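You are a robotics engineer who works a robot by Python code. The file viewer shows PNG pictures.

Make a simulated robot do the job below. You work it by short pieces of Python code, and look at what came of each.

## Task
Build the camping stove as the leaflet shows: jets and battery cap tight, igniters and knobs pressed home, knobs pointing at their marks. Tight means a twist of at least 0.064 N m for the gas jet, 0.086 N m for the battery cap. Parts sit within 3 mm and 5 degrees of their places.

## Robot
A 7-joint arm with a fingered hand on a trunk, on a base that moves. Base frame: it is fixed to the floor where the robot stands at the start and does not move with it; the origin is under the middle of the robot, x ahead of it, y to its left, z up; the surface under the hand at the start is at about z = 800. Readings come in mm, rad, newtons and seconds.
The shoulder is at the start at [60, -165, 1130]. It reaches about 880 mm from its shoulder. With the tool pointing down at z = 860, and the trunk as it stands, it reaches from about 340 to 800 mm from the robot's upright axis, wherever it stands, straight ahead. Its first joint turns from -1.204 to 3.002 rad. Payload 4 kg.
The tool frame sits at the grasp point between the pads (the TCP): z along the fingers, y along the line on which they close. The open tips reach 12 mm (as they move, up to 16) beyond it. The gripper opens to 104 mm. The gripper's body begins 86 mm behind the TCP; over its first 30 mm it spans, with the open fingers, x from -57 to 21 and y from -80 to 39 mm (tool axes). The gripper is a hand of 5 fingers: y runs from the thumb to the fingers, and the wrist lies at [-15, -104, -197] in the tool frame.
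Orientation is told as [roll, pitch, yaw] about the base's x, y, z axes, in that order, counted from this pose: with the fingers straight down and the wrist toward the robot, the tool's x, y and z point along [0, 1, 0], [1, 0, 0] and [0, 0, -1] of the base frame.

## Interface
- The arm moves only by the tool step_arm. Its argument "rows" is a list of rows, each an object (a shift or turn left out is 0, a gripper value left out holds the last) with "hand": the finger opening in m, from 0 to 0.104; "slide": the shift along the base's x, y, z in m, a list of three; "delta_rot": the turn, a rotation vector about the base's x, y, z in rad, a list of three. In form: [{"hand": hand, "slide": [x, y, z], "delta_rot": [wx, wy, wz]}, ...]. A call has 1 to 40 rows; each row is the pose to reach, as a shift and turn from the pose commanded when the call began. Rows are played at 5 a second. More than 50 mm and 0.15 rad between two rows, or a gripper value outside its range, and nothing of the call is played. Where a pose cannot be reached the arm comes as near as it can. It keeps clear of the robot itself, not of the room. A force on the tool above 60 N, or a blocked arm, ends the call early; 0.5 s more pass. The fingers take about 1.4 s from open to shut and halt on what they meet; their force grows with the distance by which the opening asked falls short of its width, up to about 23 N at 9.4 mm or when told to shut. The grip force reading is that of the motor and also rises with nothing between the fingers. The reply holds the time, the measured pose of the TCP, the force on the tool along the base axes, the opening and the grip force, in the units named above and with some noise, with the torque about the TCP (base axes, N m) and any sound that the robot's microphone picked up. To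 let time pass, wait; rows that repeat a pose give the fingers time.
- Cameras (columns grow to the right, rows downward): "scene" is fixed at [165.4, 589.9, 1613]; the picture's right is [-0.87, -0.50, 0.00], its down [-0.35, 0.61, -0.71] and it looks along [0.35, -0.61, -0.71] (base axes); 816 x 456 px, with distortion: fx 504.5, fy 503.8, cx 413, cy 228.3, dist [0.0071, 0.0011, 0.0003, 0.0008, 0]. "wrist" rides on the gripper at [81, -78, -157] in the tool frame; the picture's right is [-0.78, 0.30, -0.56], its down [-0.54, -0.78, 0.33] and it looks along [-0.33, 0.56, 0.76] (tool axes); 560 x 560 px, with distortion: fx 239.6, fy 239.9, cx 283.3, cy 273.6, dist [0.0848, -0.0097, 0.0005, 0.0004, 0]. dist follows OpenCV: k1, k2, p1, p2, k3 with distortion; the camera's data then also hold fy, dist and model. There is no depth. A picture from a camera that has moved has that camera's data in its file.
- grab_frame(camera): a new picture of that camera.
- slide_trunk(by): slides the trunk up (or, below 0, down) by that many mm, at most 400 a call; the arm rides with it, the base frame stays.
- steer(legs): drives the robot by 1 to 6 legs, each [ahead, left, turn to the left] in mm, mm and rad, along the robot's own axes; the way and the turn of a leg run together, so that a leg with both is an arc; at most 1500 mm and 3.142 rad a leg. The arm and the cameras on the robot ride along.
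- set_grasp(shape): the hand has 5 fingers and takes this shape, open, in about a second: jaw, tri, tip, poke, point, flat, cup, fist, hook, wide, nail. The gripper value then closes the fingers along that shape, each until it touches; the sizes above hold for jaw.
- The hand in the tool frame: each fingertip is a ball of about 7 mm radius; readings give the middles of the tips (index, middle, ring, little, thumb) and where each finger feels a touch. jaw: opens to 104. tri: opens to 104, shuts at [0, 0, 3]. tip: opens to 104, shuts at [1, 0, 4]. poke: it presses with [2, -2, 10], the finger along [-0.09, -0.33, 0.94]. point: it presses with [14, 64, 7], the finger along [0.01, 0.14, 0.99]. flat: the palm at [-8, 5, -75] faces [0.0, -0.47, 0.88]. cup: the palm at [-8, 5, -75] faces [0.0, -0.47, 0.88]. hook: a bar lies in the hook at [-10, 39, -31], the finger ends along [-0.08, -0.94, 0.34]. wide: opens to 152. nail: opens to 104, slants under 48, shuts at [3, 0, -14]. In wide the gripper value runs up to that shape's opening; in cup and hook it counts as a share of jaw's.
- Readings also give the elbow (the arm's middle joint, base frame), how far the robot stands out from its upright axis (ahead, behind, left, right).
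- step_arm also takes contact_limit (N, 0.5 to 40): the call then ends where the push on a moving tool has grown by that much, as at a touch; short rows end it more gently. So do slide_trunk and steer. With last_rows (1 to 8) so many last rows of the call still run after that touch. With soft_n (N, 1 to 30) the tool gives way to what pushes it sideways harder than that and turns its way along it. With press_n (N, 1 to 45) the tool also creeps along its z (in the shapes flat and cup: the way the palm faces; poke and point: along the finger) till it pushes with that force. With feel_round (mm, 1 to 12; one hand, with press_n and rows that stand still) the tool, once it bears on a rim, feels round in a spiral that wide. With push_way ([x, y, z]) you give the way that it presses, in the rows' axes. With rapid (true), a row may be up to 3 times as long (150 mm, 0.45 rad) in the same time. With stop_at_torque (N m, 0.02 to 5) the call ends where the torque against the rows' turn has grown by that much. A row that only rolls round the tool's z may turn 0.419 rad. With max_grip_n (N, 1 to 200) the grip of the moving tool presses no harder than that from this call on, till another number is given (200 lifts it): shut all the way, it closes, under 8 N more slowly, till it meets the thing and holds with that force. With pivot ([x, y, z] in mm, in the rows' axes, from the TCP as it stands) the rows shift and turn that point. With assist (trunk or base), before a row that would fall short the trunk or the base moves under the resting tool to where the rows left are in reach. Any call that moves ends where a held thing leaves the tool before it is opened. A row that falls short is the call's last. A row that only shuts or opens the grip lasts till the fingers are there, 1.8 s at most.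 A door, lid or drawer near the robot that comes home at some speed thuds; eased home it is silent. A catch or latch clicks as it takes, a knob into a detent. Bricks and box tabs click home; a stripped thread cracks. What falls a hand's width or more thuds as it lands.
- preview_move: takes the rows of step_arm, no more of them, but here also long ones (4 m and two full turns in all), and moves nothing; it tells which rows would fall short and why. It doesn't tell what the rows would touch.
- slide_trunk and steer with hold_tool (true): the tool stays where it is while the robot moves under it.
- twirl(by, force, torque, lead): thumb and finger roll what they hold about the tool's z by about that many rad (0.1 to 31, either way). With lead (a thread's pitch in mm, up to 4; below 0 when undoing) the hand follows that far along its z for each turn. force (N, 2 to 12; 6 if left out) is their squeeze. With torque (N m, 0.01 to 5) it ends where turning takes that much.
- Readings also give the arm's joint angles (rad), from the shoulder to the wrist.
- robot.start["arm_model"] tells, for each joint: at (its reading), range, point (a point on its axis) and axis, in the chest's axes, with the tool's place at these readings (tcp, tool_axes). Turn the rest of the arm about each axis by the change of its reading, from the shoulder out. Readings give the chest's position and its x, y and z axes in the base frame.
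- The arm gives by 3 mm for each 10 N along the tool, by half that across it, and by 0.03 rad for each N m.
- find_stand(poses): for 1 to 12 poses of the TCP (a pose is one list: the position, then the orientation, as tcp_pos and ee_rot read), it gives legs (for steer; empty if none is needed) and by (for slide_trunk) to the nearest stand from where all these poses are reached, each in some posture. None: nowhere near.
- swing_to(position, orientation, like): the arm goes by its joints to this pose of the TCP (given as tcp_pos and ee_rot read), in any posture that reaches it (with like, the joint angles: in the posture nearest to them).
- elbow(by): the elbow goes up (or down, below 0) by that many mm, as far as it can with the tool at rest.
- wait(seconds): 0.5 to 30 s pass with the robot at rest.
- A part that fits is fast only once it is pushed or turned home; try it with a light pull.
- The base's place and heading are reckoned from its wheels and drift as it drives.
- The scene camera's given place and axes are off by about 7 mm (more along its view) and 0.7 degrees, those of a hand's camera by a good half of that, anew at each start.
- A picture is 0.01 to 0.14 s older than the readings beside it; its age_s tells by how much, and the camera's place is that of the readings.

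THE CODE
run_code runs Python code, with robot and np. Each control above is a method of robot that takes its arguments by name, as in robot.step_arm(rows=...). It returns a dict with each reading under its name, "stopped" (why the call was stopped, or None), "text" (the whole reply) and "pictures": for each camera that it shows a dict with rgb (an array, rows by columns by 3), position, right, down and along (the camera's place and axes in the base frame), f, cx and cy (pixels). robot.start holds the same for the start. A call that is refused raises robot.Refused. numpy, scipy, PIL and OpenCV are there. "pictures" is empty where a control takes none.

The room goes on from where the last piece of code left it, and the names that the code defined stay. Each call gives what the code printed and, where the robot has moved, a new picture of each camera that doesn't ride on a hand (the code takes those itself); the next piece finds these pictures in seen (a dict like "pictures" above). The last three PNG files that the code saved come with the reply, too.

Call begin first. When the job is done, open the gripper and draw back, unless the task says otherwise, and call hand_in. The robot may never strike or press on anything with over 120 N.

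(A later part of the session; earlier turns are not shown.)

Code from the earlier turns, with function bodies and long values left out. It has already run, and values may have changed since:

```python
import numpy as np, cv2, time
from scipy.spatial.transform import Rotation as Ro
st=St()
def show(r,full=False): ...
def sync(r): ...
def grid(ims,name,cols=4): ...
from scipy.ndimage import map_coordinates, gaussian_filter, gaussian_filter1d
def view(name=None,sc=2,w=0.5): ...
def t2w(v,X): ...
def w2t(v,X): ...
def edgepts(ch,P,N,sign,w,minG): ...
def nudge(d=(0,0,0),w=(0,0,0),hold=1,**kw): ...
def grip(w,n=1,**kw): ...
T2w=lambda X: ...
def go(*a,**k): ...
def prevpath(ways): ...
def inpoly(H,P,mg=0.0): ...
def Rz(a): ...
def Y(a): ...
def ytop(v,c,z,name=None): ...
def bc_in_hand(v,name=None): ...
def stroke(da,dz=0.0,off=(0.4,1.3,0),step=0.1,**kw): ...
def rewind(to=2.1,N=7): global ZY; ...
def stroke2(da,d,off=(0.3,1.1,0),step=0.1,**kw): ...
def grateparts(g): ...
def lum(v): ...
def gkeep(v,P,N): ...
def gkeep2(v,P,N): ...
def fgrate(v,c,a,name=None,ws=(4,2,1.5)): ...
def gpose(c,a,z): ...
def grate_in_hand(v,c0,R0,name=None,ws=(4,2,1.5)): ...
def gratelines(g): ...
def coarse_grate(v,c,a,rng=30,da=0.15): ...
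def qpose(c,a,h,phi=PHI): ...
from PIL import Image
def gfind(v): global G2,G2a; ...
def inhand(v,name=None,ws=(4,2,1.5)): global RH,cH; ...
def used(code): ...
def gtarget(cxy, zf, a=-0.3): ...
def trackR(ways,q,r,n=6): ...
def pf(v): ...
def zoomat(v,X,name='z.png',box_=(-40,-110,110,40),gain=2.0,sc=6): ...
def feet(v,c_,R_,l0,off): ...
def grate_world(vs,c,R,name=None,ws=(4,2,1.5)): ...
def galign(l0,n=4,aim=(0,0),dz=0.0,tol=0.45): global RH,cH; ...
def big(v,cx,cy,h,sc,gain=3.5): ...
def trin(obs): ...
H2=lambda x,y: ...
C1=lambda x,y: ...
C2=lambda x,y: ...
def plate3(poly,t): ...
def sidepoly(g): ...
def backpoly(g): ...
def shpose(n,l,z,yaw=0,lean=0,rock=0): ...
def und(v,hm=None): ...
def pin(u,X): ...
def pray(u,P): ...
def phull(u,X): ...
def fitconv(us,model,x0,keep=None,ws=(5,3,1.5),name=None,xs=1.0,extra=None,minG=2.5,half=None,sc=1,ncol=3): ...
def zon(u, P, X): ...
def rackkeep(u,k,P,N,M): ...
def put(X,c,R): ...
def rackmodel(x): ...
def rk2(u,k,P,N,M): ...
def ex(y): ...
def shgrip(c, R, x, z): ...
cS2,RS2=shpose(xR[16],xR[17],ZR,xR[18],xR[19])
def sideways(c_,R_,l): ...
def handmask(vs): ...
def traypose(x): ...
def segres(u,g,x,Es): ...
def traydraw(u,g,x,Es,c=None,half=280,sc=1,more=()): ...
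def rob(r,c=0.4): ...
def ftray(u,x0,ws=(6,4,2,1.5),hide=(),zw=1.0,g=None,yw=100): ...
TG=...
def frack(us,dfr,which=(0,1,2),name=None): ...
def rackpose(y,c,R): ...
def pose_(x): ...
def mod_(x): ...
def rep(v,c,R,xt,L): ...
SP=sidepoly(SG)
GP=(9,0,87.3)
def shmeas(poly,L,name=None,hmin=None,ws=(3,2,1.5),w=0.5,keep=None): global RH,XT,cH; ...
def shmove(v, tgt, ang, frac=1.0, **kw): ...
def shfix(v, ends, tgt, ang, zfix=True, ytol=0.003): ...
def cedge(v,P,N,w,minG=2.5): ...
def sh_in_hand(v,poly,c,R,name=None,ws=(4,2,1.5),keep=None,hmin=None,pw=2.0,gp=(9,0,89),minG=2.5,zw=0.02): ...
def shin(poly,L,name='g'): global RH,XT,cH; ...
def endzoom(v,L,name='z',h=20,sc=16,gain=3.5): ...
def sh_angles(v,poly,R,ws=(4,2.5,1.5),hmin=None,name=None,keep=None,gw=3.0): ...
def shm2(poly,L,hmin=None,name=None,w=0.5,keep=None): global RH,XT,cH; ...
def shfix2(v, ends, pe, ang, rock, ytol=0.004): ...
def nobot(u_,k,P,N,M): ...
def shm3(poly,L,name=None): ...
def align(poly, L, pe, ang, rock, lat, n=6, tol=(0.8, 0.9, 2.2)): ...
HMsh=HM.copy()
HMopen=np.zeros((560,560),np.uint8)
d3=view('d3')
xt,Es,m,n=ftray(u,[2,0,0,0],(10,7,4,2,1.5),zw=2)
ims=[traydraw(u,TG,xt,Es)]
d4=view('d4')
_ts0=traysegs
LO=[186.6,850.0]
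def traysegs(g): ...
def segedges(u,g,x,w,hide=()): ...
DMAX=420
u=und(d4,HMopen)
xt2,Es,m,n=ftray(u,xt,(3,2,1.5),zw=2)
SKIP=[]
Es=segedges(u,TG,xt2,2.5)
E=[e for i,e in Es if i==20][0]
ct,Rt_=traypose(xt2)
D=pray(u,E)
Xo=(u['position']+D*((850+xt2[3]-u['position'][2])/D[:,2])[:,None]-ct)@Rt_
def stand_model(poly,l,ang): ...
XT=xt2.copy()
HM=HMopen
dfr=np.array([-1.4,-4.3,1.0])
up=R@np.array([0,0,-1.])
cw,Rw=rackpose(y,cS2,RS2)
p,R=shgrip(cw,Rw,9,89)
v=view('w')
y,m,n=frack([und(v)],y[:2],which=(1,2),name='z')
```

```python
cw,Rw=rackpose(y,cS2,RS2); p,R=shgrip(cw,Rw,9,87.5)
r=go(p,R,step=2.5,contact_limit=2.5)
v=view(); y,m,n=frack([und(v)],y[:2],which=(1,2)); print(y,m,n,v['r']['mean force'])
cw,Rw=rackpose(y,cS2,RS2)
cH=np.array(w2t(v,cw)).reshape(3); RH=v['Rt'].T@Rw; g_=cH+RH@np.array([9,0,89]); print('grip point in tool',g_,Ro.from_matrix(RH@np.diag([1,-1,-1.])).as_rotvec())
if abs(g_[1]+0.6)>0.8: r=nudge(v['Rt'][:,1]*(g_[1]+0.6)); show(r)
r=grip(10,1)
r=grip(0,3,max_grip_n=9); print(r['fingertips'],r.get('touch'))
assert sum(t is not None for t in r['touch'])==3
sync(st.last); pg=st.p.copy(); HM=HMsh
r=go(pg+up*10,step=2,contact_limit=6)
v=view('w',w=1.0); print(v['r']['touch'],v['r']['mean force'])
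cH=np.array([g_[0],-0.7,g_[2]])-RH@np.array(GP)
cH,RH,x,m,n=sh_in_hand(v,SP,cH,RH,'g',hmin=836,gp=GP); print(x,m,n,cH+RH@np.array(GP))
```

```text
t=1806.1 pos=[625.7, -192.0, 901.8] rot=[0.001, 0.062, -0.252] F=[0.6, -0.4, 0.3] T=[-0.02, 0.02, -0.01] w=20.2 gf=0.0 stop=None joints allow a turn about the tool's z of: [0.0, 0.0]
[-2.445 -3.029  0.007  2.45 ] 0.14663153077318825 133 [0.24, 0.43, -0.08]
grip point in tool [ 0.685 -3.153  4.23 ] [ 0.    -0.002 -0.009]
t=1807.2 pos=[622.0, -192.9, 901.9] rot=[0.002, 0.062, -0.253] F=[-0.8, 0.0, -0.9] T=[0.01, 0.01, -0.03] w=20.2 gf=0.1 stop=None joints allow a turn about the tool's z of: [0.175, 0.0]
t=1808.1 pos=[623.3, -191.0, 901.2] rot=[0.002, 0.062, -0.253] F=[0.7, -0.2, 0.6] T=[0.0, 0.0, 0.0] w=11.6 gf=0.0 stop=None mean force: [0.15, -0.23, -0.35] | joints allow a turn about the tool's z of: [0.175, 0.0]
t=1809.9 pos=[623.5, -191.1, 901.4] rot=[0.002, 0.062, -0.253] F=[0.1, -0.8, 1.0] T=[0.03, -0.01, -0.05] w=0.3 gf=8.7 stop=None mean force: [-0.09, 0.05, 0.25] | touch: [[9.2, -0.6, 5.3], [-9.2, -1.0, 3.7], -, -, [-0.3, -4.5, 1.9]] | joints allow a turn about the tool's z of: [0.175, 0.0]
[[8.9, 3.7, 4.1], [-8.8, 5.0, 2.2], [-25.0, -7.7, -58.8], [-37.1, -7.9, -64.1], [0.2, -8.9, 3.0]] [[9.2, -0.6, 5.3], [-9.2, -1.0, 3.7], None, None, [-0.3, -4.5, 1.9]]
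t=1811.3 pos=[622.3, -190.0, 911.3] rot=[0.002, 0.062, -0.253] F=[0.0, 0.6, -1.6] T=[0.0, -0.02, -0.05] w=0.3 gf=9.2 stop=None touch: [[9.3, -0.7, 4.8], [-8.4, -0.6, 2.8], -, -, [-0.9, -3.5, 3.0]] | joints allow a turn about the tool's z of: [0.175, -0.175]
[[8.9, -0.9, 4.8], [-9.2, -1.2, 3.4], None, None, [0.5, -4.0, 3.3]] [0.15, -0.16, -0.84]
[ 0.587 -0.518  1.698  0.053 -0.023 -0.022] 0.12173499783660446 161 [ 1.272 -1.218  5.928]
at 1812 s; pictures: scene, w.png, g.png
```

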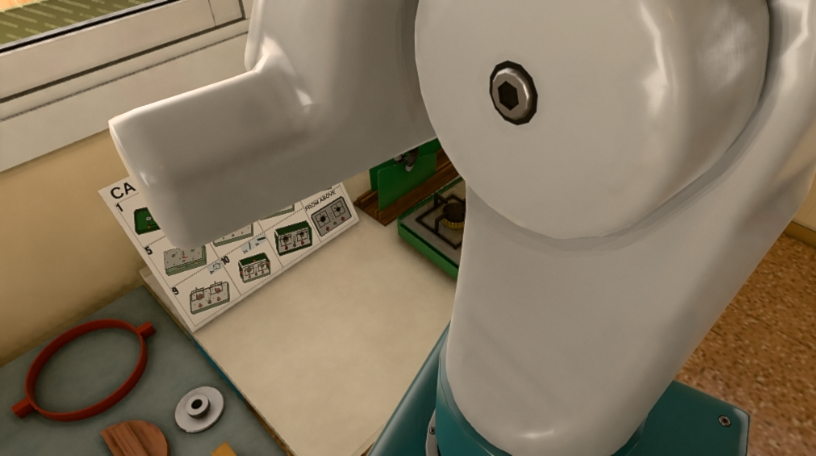

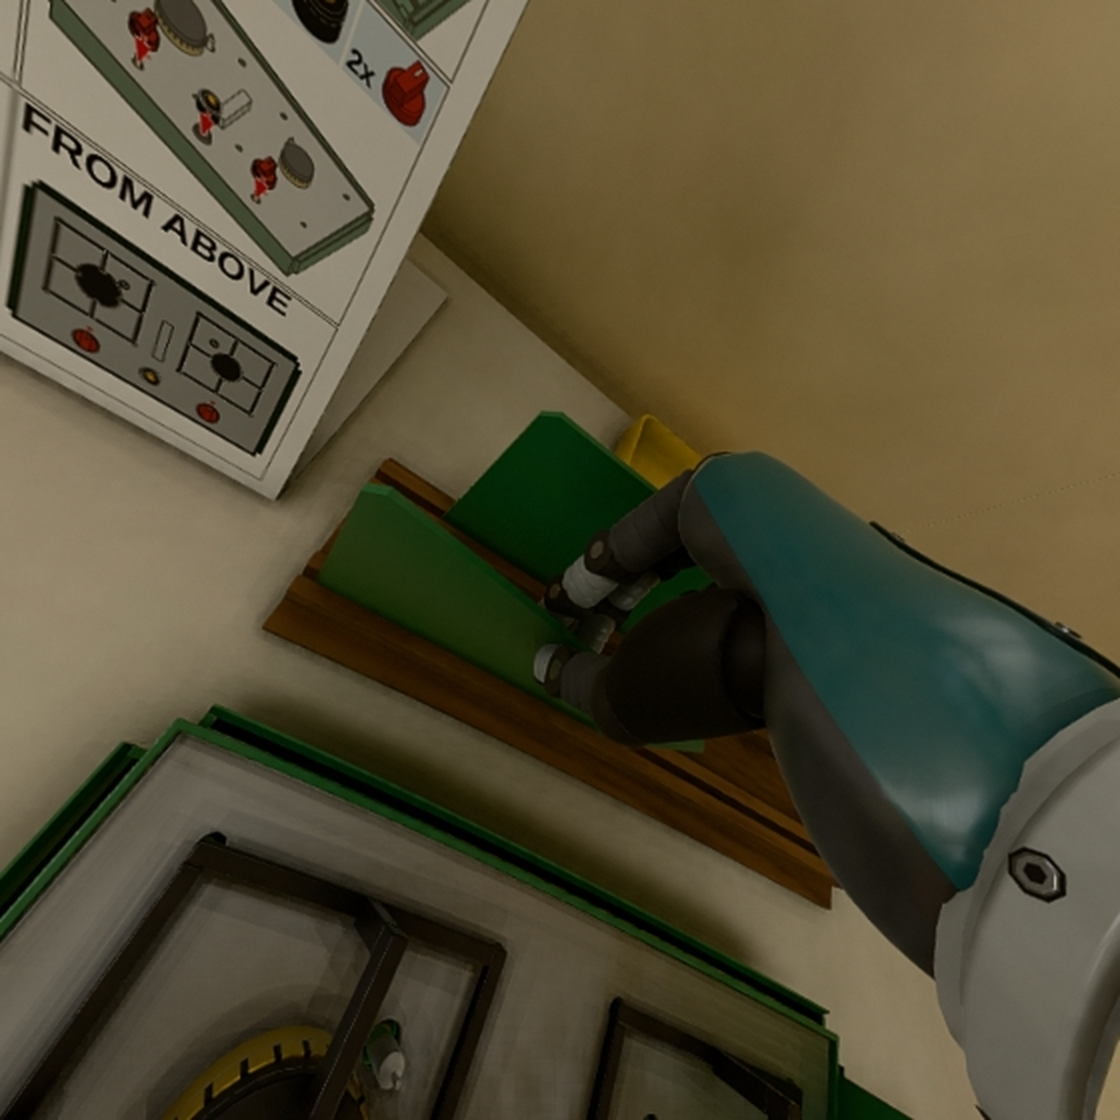

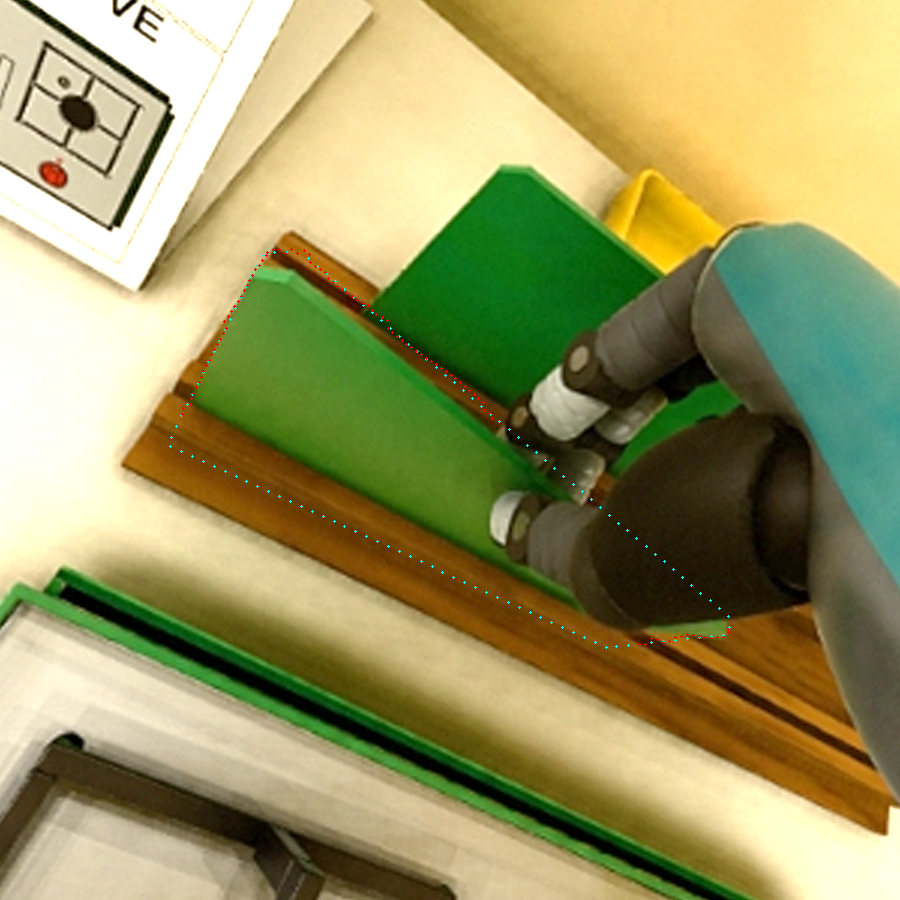

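```python
_ce=cedge
def cedge(v,P,N,w,minG=2.5):
    if not v.get('green'): return _ce(v,P,N,w,minG)
    s=np.arange(-w,w+.01,0.1); xy=P[:,None]+s[None,:,None]*N[:,None]
    im=np.sqrt(v['rgb'].astype(float)+2)*16; ch=im[...,1]-im[...,0]
    G=-gaussian_filter1d(map_coordinates(ch,[xy[...,1],xy[...,0]],order=1,mode='nearest'),6,axis=1,order=1,mode='nearest')*10
    i=G.argmax(1); ok=(G.max(1)>5)&(i>2)&(i<len(s)-3)
    return xy[np.arange(len(P)),i],ok
_und=und; GREEN=[False]
def und(v,hm=None):
    u=_und(v,hm); u['green']=GREEN[0]; return u
GREEN[0]=True; YP=-2.3
RH0=v['Rt'].T@Rw; cH0=np.array([g_[0],-2.3,g_[2]])-RH0@np.array(GP)
cH,RH,x,m,n=sh_in_hand(v,SP,cH0,RH0,'g',(9,6,4,2,1.5),hmin=838,gp=GP); print(x,m,n,cH+RH@np.array(GP),Ro.from_matrix(RH@np.diag([1,-1,-1.])).as_rotvec())
GREEN[0]=False
print(t2w(v,cH),cw)
```

```text
[ 0.598  0.149  2.873 -0.08  -0.006  0.006] 0.07637831666454105 147 [ 1.283 -2.151  7.103] [-0.079 -0.009 -0.005]
[[ 619.444 -198.265  817.722]] [ 615.44  -197.077  809.45 ]
at 1812 s; pictures: g.png
```

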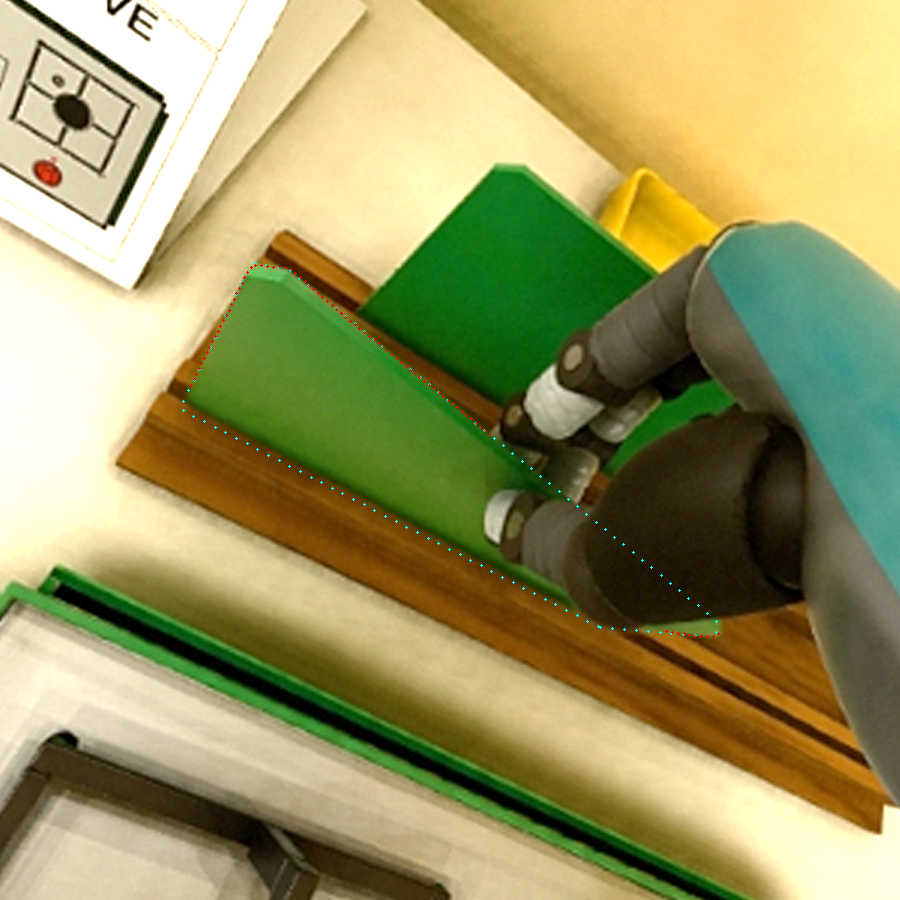

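```python
r=go(st.p+[0,0,28],step=4,contact_limit=5); assert not r['stopped']
GREEN[0]=True
for i in range(2):
    v=view('w',w=1.0); cH,RH,x,m,n=sh_in_hand(v,SP,cH,RH,'g',(5,3,2,1.5),gp=GP); print(x,m,n,cH+RH@np.array(GP),Ro.from_matrix(RH@np.diag([1,-1,-1.])).as_rotvec(),v['r']['touch'])
GREEN[0]=False
```

```text
t=1814.1 pos=[622.3, -191.5, 940.2] rot=[0.002, 0.062, -0.251] F=[0.1, -0.1, -0.5] T=[0.0, -0.01, 0.01] w=0.3 gf=8.9 stop=None touch: [[6.5, -2.1, 4.5], [-10.1, 0.6, 3.3], -, -, [-0.3, -4.2, 3.0]] | joints allow a turn about the tool's z of: [1.745, -0.175]
[-0.878 -0.274  0.339  0.114  0.038 -0.195] 0.05826153135297929 217 [ 0.405 -2.425  7.441] [ 0.034  0.036 -0.199] [[7.0, -2.0, 4.4], [-10.1, 1.2, 3.2], None, None, [0.4, -3.9, 3.1]]
[ 0.323 -0.07   0.401 -0.001  0.003  0.014] 0.09633564169038422 218 [ 0.729 -2.496  7.842] [ 0.032  0.039 -0.185] [[8.1, -2.4, 3.5], [-9.1, 0.6, 3.2], None, None, [0.5, -4.2, 2.8]]
at 1816 s; pictures: scene, w.png, g.png
```

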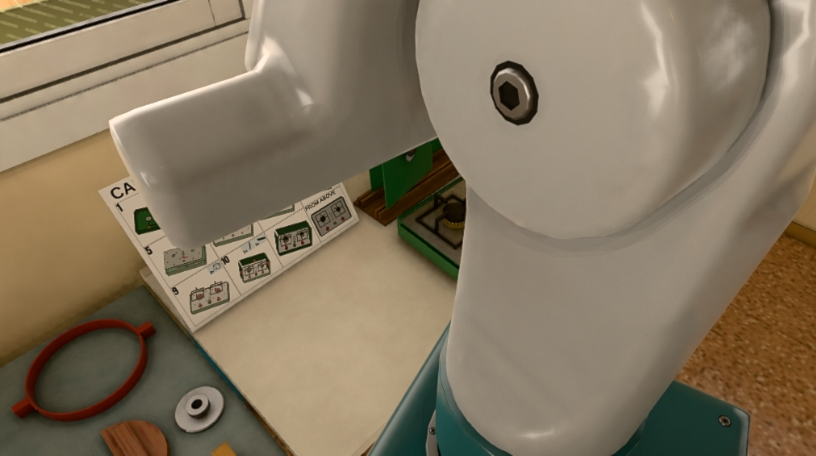

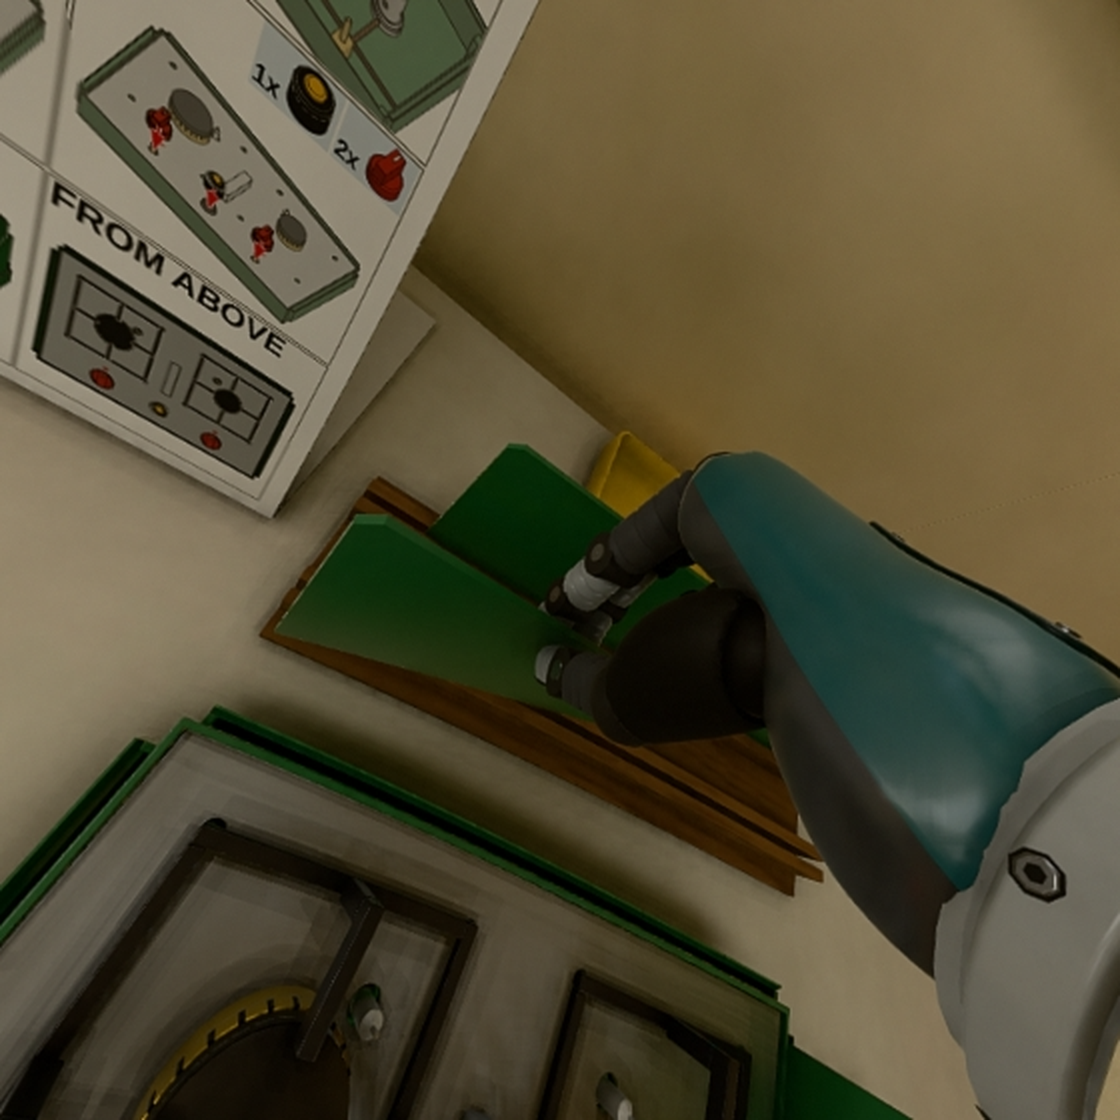

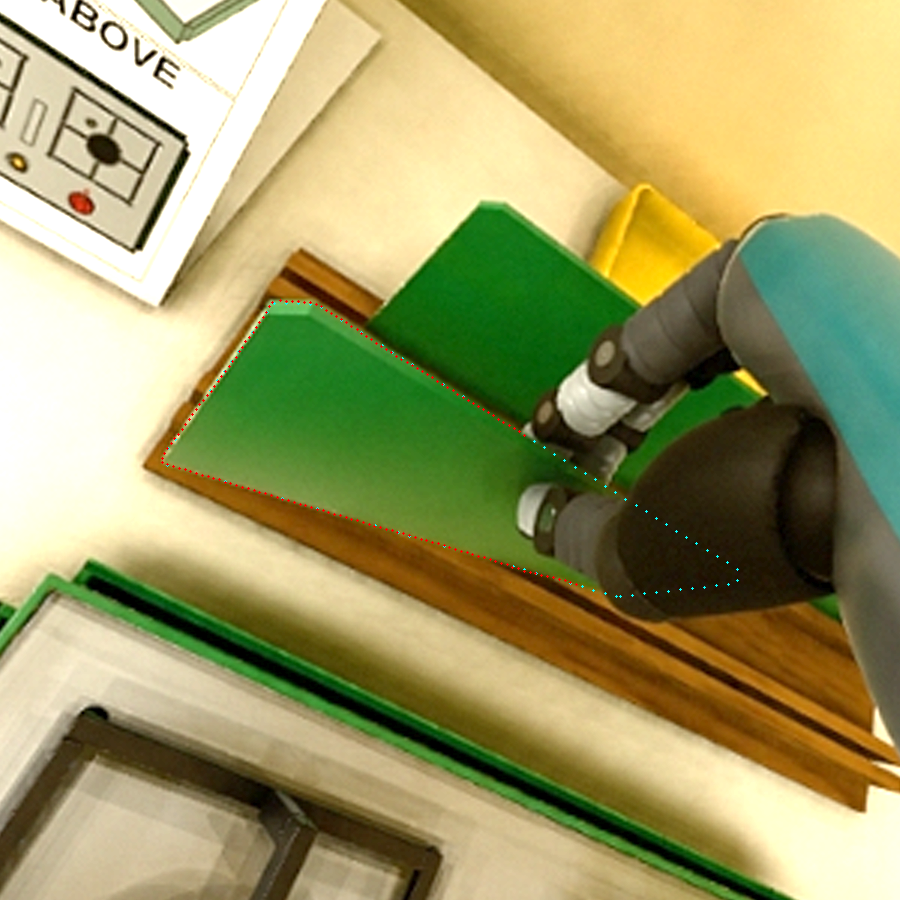

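```python
r=grip(0,2,max_grip_n=18)
GREEN[0]=True
for i in range(3):
    v=view('w',w=0.8); cH,RH,x,m,n=sh_in_hand(v,SP,cH,RH,'g',(7,5,3,2,1.5),gp=GP); print(m,n,cH+RH@np.array(GP),Ro.from_matrix(RH@np.diag([1,-1,-1.])).as_rotvec(),v['r']['touch'])
GREEN[0]=False
```

```text
t=1816.8 pos=[622.4, -191.7, 940.1] rot=[0.002, 0.062, -0.253] F=[0.3, 0.5, 0.0] T=[-0.03, -0.02, 0.0] w=0.3 gf=18.0 stop=None mean force: [-0.5, -0.11, -1.15] | touch: [[4.9, -2.9, 4.2], [-8.1, -0.3, 2.4], -, -, [-0.6, -3.1, 2.7]] | joints allow a turn about the tool's z of: [1.745, -0.175]
0.011534487502276036 203 [ 0.06  -2.375  6.609] [ 0.022 -0.022 -0.117] [[4.7, -1.3, 4.2], [-7.2, -0.2, 2.5], None, None, [0.2, -4.0, 2.9]]
0.012553792088443316 204 [ 0.071 -2.385  6.633] [ 0.022 -0.022 -0.117] [[5.4, -1.1, 3.1], [-6.9, -0.5, 2.8], None, None, [0.5, -3.4, 3.2]]
0.013225039602774989 201 [-0.057 -2.355  7.096] [ 0.021 -0.023 -0.107] [[5.0, -2.3, 3.8], [-8.4, 0.3, 2.5], None, None, [-1.0, -4.1, 2.6]]
at 1819 s; pictures: scene, w.png, g.png
```

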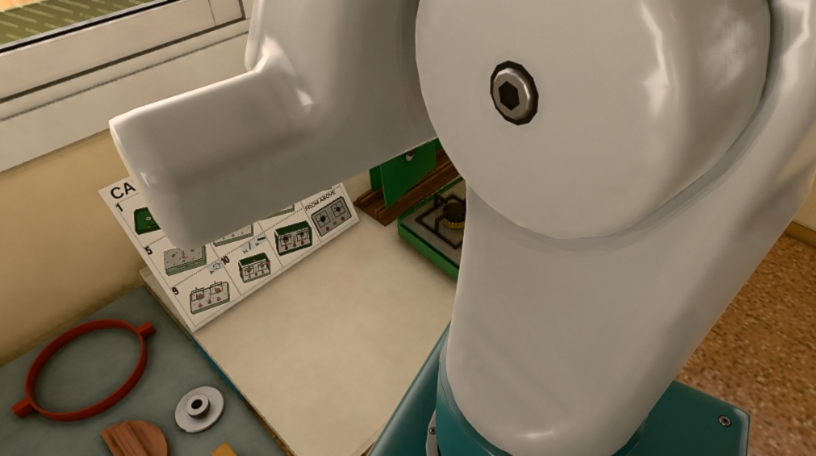

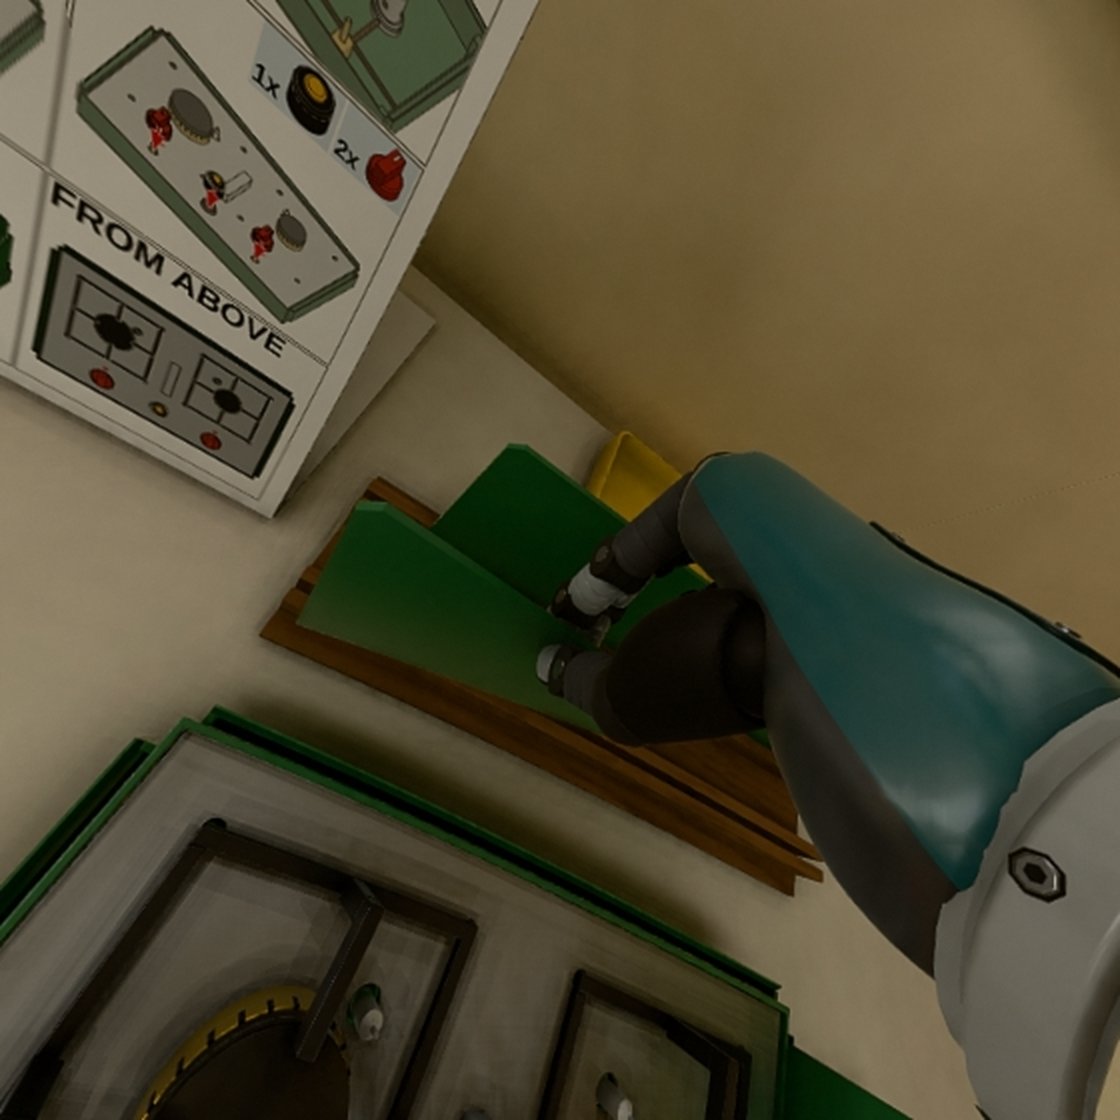

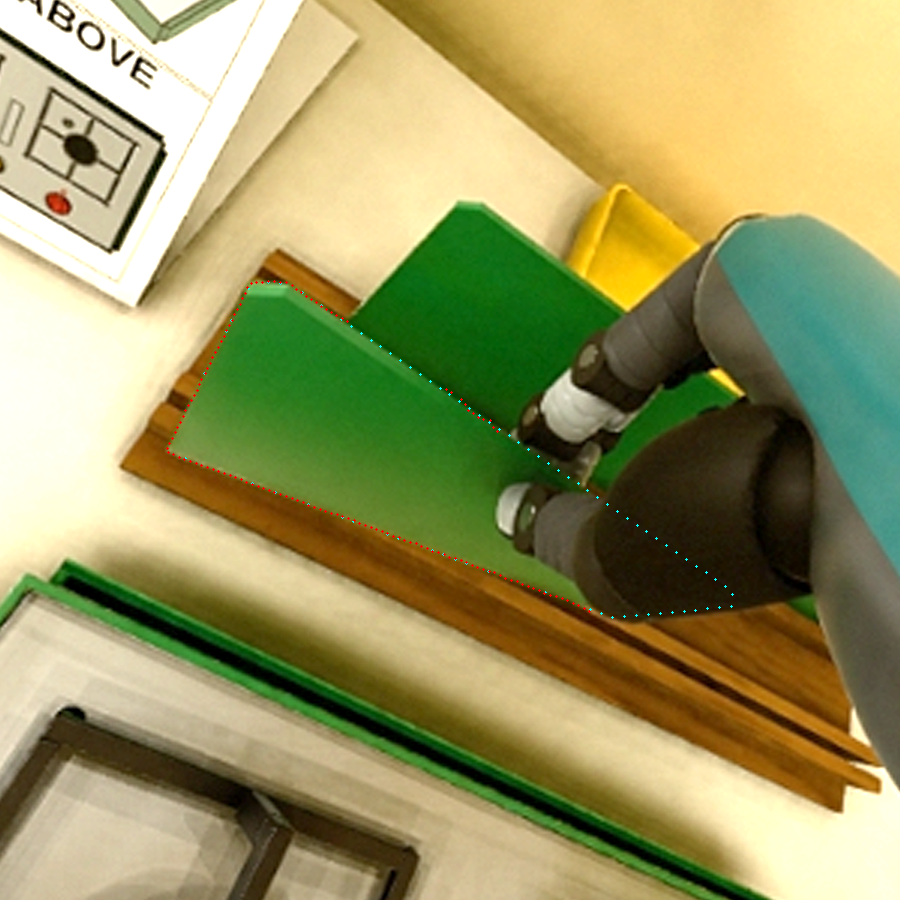

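```python
go(np.r_[st.p[:2],1008],step=12)
ways=[(T2w([90,140,1008]),Y(-0.55)),(T2w([30,185,1008]),Y(-1.25)),(T2w([-14,205,1008]),Y(-1.95))]
t_=prevpath(ways); assert 'every row' in t_
for p_,R_ in ways: go(p_,R_,step=14,rstep=0.08)
r=grip(0,2,max_grip_n=10)
vA=view('w',w=1.0); print(vA['r']['touch'],vA['r']['mean force'],vA['r']['joint angles'])
GREEN[0]=True
cH,RH,x,m,n=sh_in_hand(vA,SP,cH,RH,'g',(9,6,4,2,1.5),gp=GP); print(m,n,cH+RH@np.array(GP),Ro.from_matrix(RH@np.diag([1,-1,-1.])).as_rotvec())
GREEN[0]=False
```

```text
t=1820.9 pos=[622.4, -189.6, 1008.5] rot=[0.0, 0.062, -0.251] F=[0.4, -0.4, -0.7] T=[-0.01, -0.03, 0.01] w=0.3 gf=17.5 stop=None touch: [[4.8, -1.1, 3.9], [-8.8, -0.8, 1.6], -, -, [-0.3, -3.8, 2.6]] | joints allow a turn about the tool's z of: [1.745, -0.349]
every row is in reach
t=1822.9 pos=[568.8, -118.9, 1007.9] rot=[-0.004, 0.003, -0.546] F=[0.8, -0.4, -1.3] T=[0.01, 0.01, 0.03] w=0.3 gf=17.9 stop=None touch: [[4.9, -0.6, 4.1], [-9.0, -0.8, 1.6], -, -, [-1.0, -3.7, 3.0]] | joints allow a turn about the tool's z of: [2.443, -0.175]
t=1825.9 pos=[526.1, -60.1, 1008.2] rot=[-0.002, 0.0, -1.245] F=[-0.8, -0.6, -2.9] T=[0.01, -0.03, -0.02] w=0.3 gf=18.5 stop=None touch: [[4.8, -1.8, 3.2], [-8.9, -1.2, 1.8], -, -, [-1.6, -4.8, 2.4]] | joints allow a turn about the tool's z of: [1.92, -0.873]
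t=1828.2 pos=[490.0, -27.8, 1007.9] rot=[-0.006, 0.001, -1.953] F=[0.5, 0.6, -0.3] T=[0.0, 0.0, 0.01] w=0.3 gf=18.2 stop=None touch: [[4.5, -2.0, 4.4], [-9.4, -0.9, 1.8], -, -, [-1.0, -3.7, 2.5]] | joints allow a turn about the tool's z of: [0.873, -1.571]
t=1829.0 pos=[489.7, -27.8, 1007.8] rot=[-0.007, -0.001, -1.953] F=[0.3, -0.9, -1.2] T=[-0.01, 0.02, 0.01] w=0.3 gf=10.4 stop=None mean force: [0.13, 0.02, -1.01] | touch: [[7.9, -1.9, 4.3], [-9.8, 0.2, 3.4], -, -, [-1.0, -3.9, 3.5]] | joints allow a turn about the tool's z of: [0.873, -1.745]
[[8.1, -2.4, 4.4], [-9.8, -0.3, 3.2], None, None, [0.7, -4.3, 3.9]] [-0.08, 0.24, -0.91] [0.808, 1.496, -1.068, 1.855, 0.972, -1.787, 2.313]
0.11336522672591798 201 [ 0.091 -2.595 10.97 ] [ 0.025 -0.011 -0.081]
at 1830 s; pictures: scene, w.png, g.png
```

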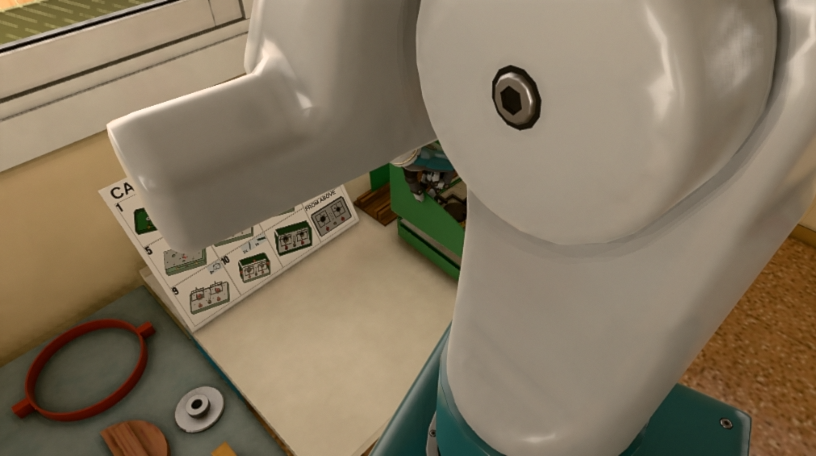

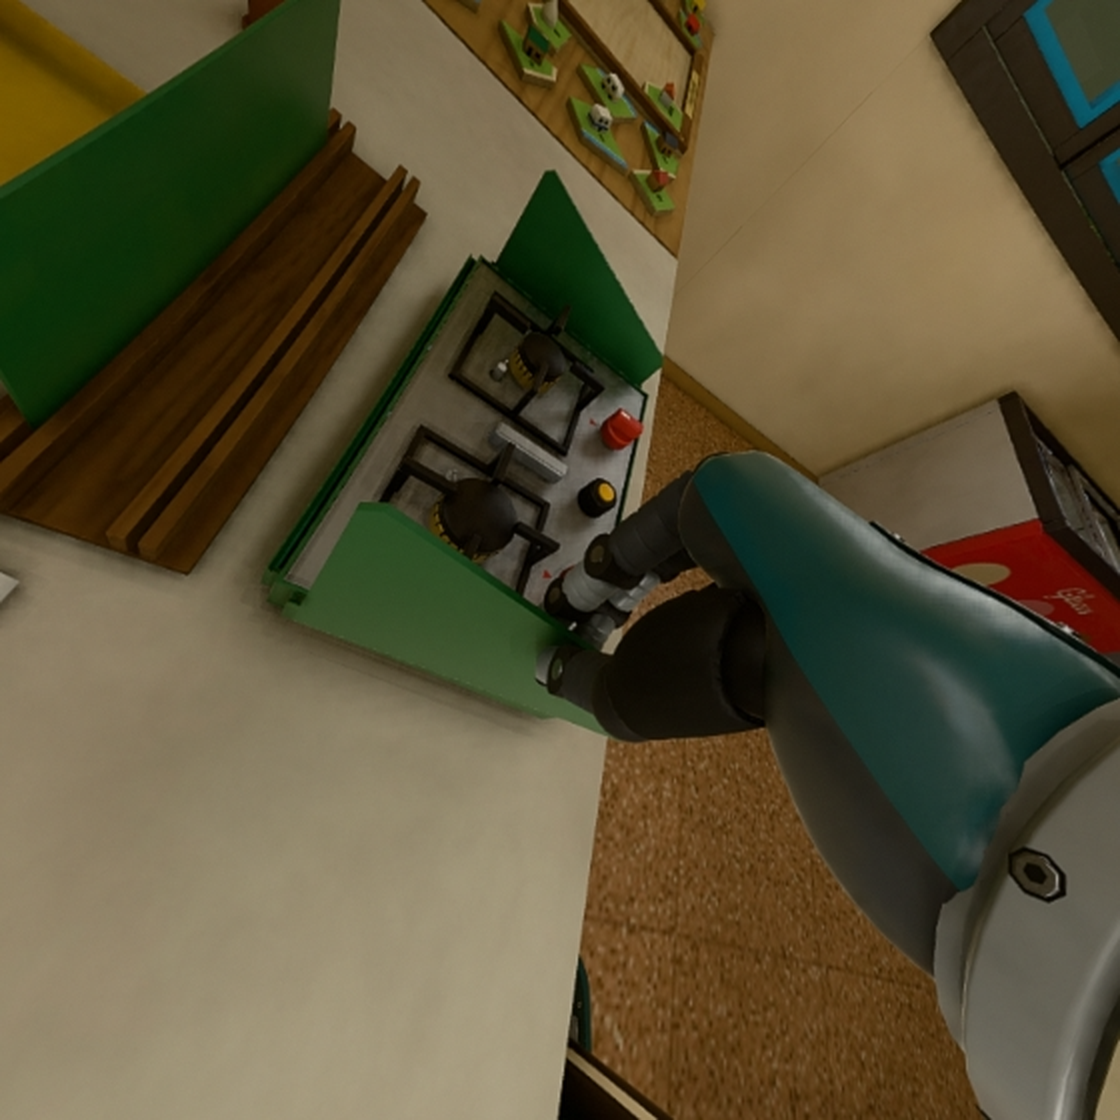

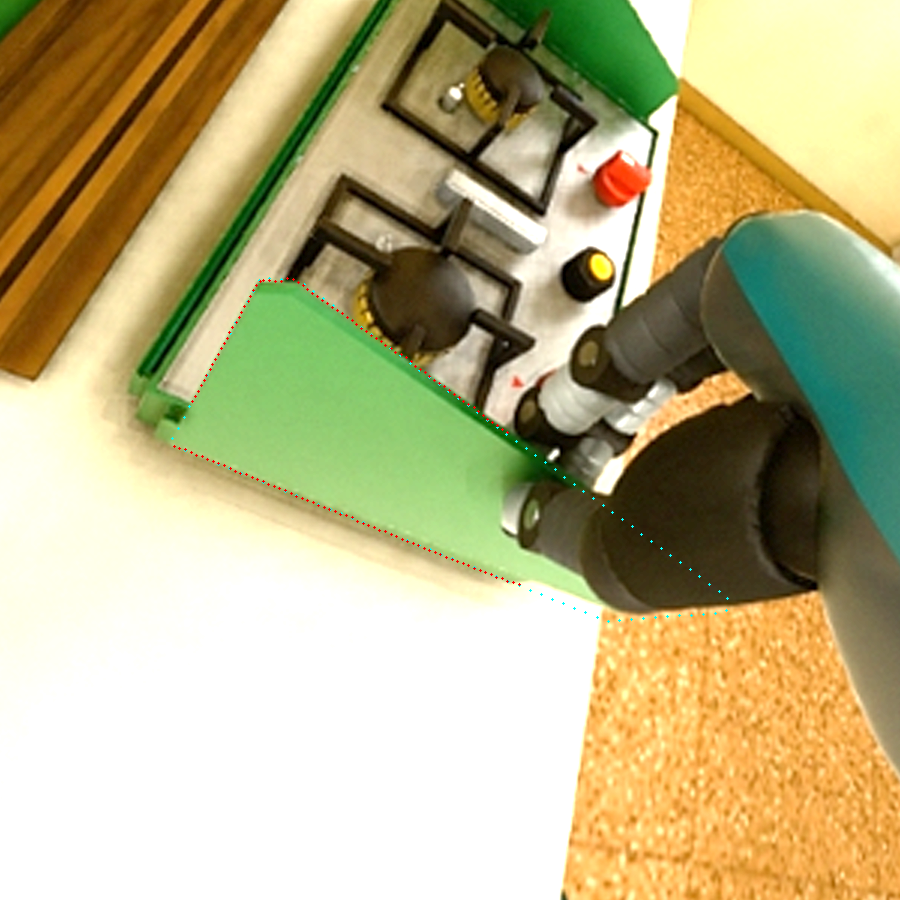

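```python
go(T2w([-14,222,990]),step=10)
vA=view('w',w=0.7)
GREEN[0]=True
R_=Ro.from_rotvec([-0.02,0,-0.12]).as_matrix()@np.diag([1,-1,-1.]); c_=np.array([0.3,-2.3,7.3])-R_@np.array(GP)
cH,RH,x,m,n=sh_in_hand(vA,SP,c_,R_,'g',(9,6,4,2,1.5),gp=GP); print(m,n,cH+RH@np.array(GP),Ro.from_matrix(RH@np.diag([1,-1,-1.])).as_rotvec())
GREEN[0]=False
ends,upv=rep(vA,cH,RH,XT,190)
```

```text
t=1831.0 pos=[495.9, -12.5, 989.5] rot=[-0.006, -0.001, -1.955] F=[0.2, 0.2, -0.6] T=[0.0, -0.01, -0.02] w=0.3 gf=10.0 stop=None touch: [[8.6, -2.5, 4.3], [-9.7, 0.2, 3.1], -, -, [-0.7, -4.3, 3.9]] | joints allow a turn about the tool's z of: [0.873, -1.745]
0.03322977717812847 213 [ 0.19  -2.316  8.025] [ 0.014  0.024 -0.126]
  +end [ 95.462 228.52  896.133]  -end [-94.32  220.178 892.501]  up [-0.019 -0.013  1.   ]
at 1832 s; pictures: scene, w.png, g.png
```

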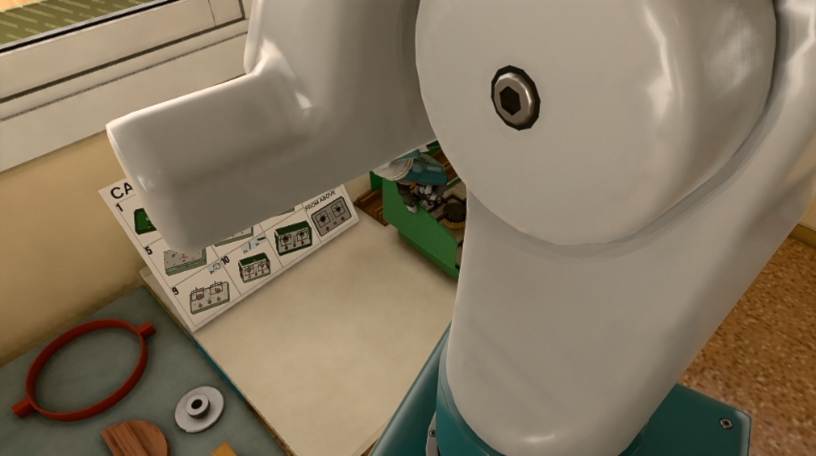

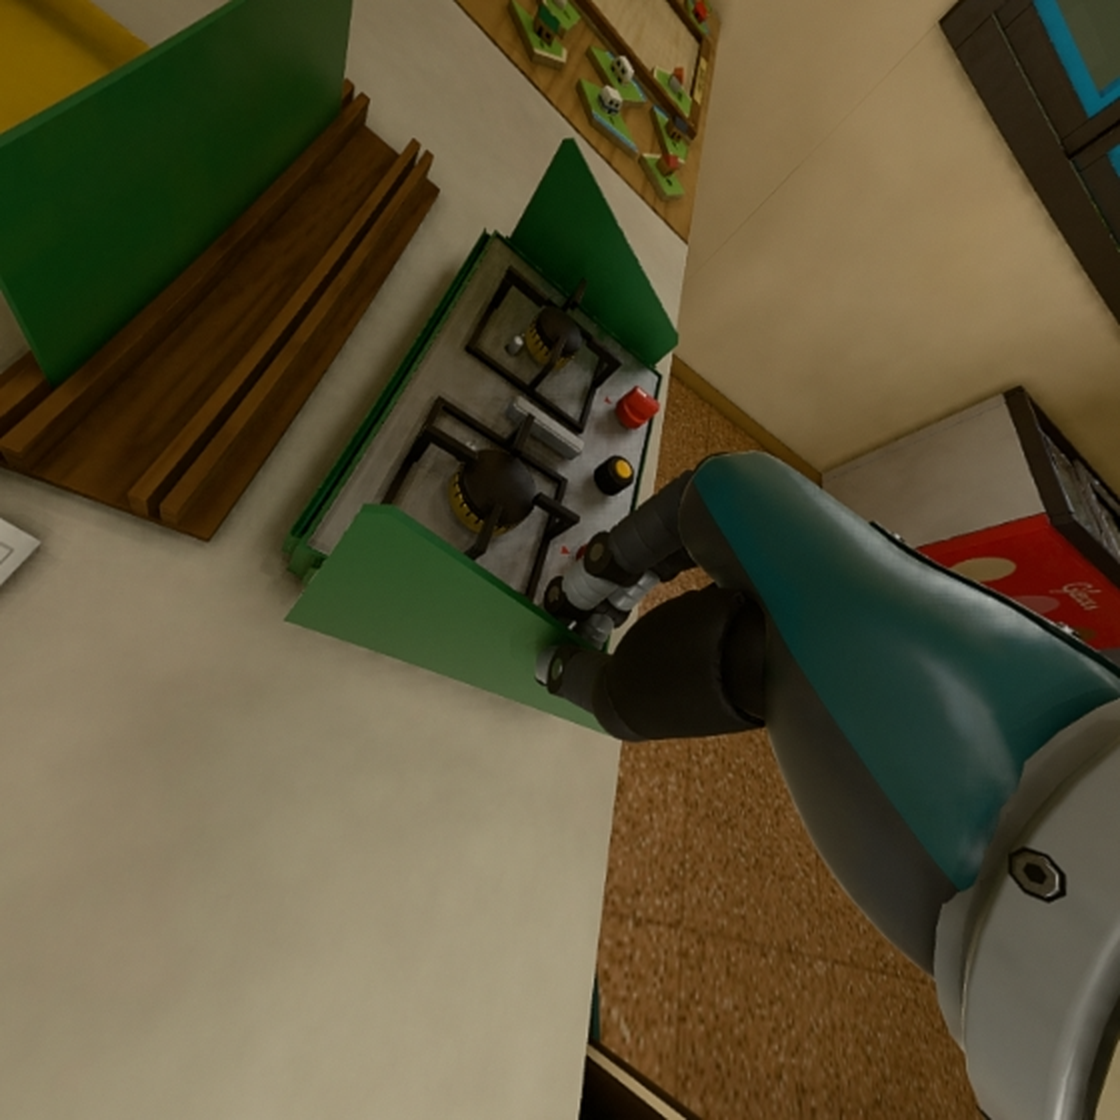

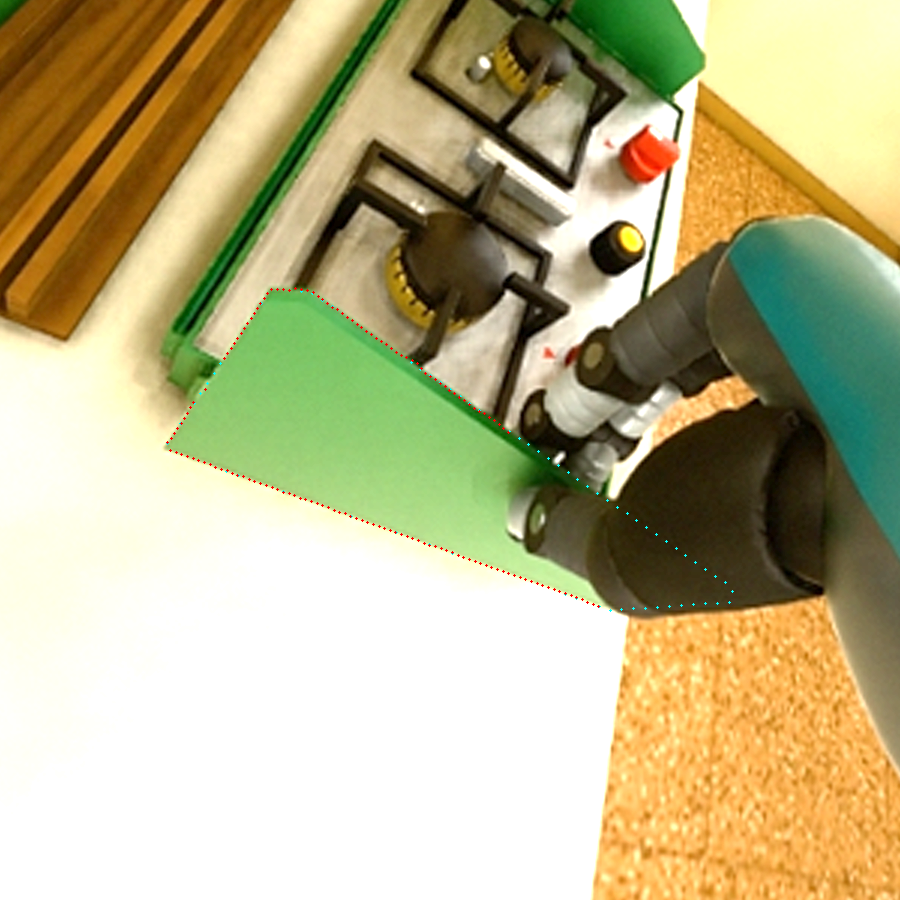

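```python
GT=cH+RH@np.array(GP)
_ce2=cedge
def cedge(v,P,N,w,minG=2.5):
    E,ok=_ce2(v,P,N,w,minG)
    if v.get('green') and v.get('first') is not None and DARKBOT[0]:
        sel=N@v['first']>0.9
        s=np.arange(-w,w+.01,0.1); xy=P[:,None]+s[None,:,None]*N[:,None]
        ch=(np.sqrt(v['rgb'].astype(float)+2)*16).mean(2)
        G=-gaussian_filter1d(map_coordinates(ch,[xy[...,1],xy[...,0]],order=1,mode='nearest'),6,axis=1,order=1,mode='nearest')*10
        i=G.argmax(1); E[sel]=xy[np.arange(len(P)),i][sel]; ok[sel]=((G.max(1)>8)&(i>2)&(i<len(s)-3))[sel]
    return E,ok
DARKBOT=[True]; GREEN[0]=True
d,w=shfix2(vA,ends,[94.6,184,859],0,0.035); print(d,w)
sync(st.last); Rn_=Ro.from_rotvec(w).as_matrix()@st.R
t_=prevpath([(st.p+d*[1,1,0.3],Rn_),(st.p+d,Rn_),(st.p+d-[0,0,35],Rn_)]); assert 'every row' in t_
pt_=st.p+d
go(st.p+d*[1,1,0.4],Rn_,step=6); r=go(pt_,Rn_,step=3,contact_limit=2.5)
v,ends,upv=shm2(SP,190,name='g'); print(v['r']['joint angles'])
endzoom(v,190,gain=2.2)
```

```text
[ -8.201 -40.148 -32.516] [ 0.016  0.052 -0.044]
every row is in reach
t=1833.7 pos=[487.8, -51.6, 978.5] rot=[-0.062, -0.01, -1.997] F=[0.3, 0.2, -1.1] T=[0.04, 0.02, -0.01] w=0.3 gf=9.8 stop=None touch: [[8.0, -2.2, 4.5], [-9.9, -0.2, 2.5], -, -, [0.5, -4.5, 3.3]] | joints allow a turn about the tool's z of: [1.047, -1.571]
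t=1835.5 pos=[487.2, -51.7, 957.9] rot=[-0.061, -0.009, -1.996] F=[-0.3, 0.0, -0.5] T=[0.0, -0.02, 0.0] w=0.3 gf=10.1 stop=None touch: [[7.9, -2.6, 4.3], [-10.2, -0.3, 2.6], -, -, [0.7, -4.3, 3.1]] | joints allow a turn about the tool's z of: [1.047, -1.571]
dx [ 0.209 -0.631  0.166] rot [ 0.024 -0.    -0.09 ] 0.16 219 tray [-0.211 -1.206 -0.002 -0.018] 0.1 F [0.05, -0.21, -1.04]
  +end [ 92.656 182.838 857.652]  -end [-96.894 189.    869.184]  up [ 0.06  -0.022  0.998]
[0.744, 1.426, -1.098, 1.691, 0.949, -1.714, 2.283]
at 1836 s; pictures: scene, g.png, z.png
```

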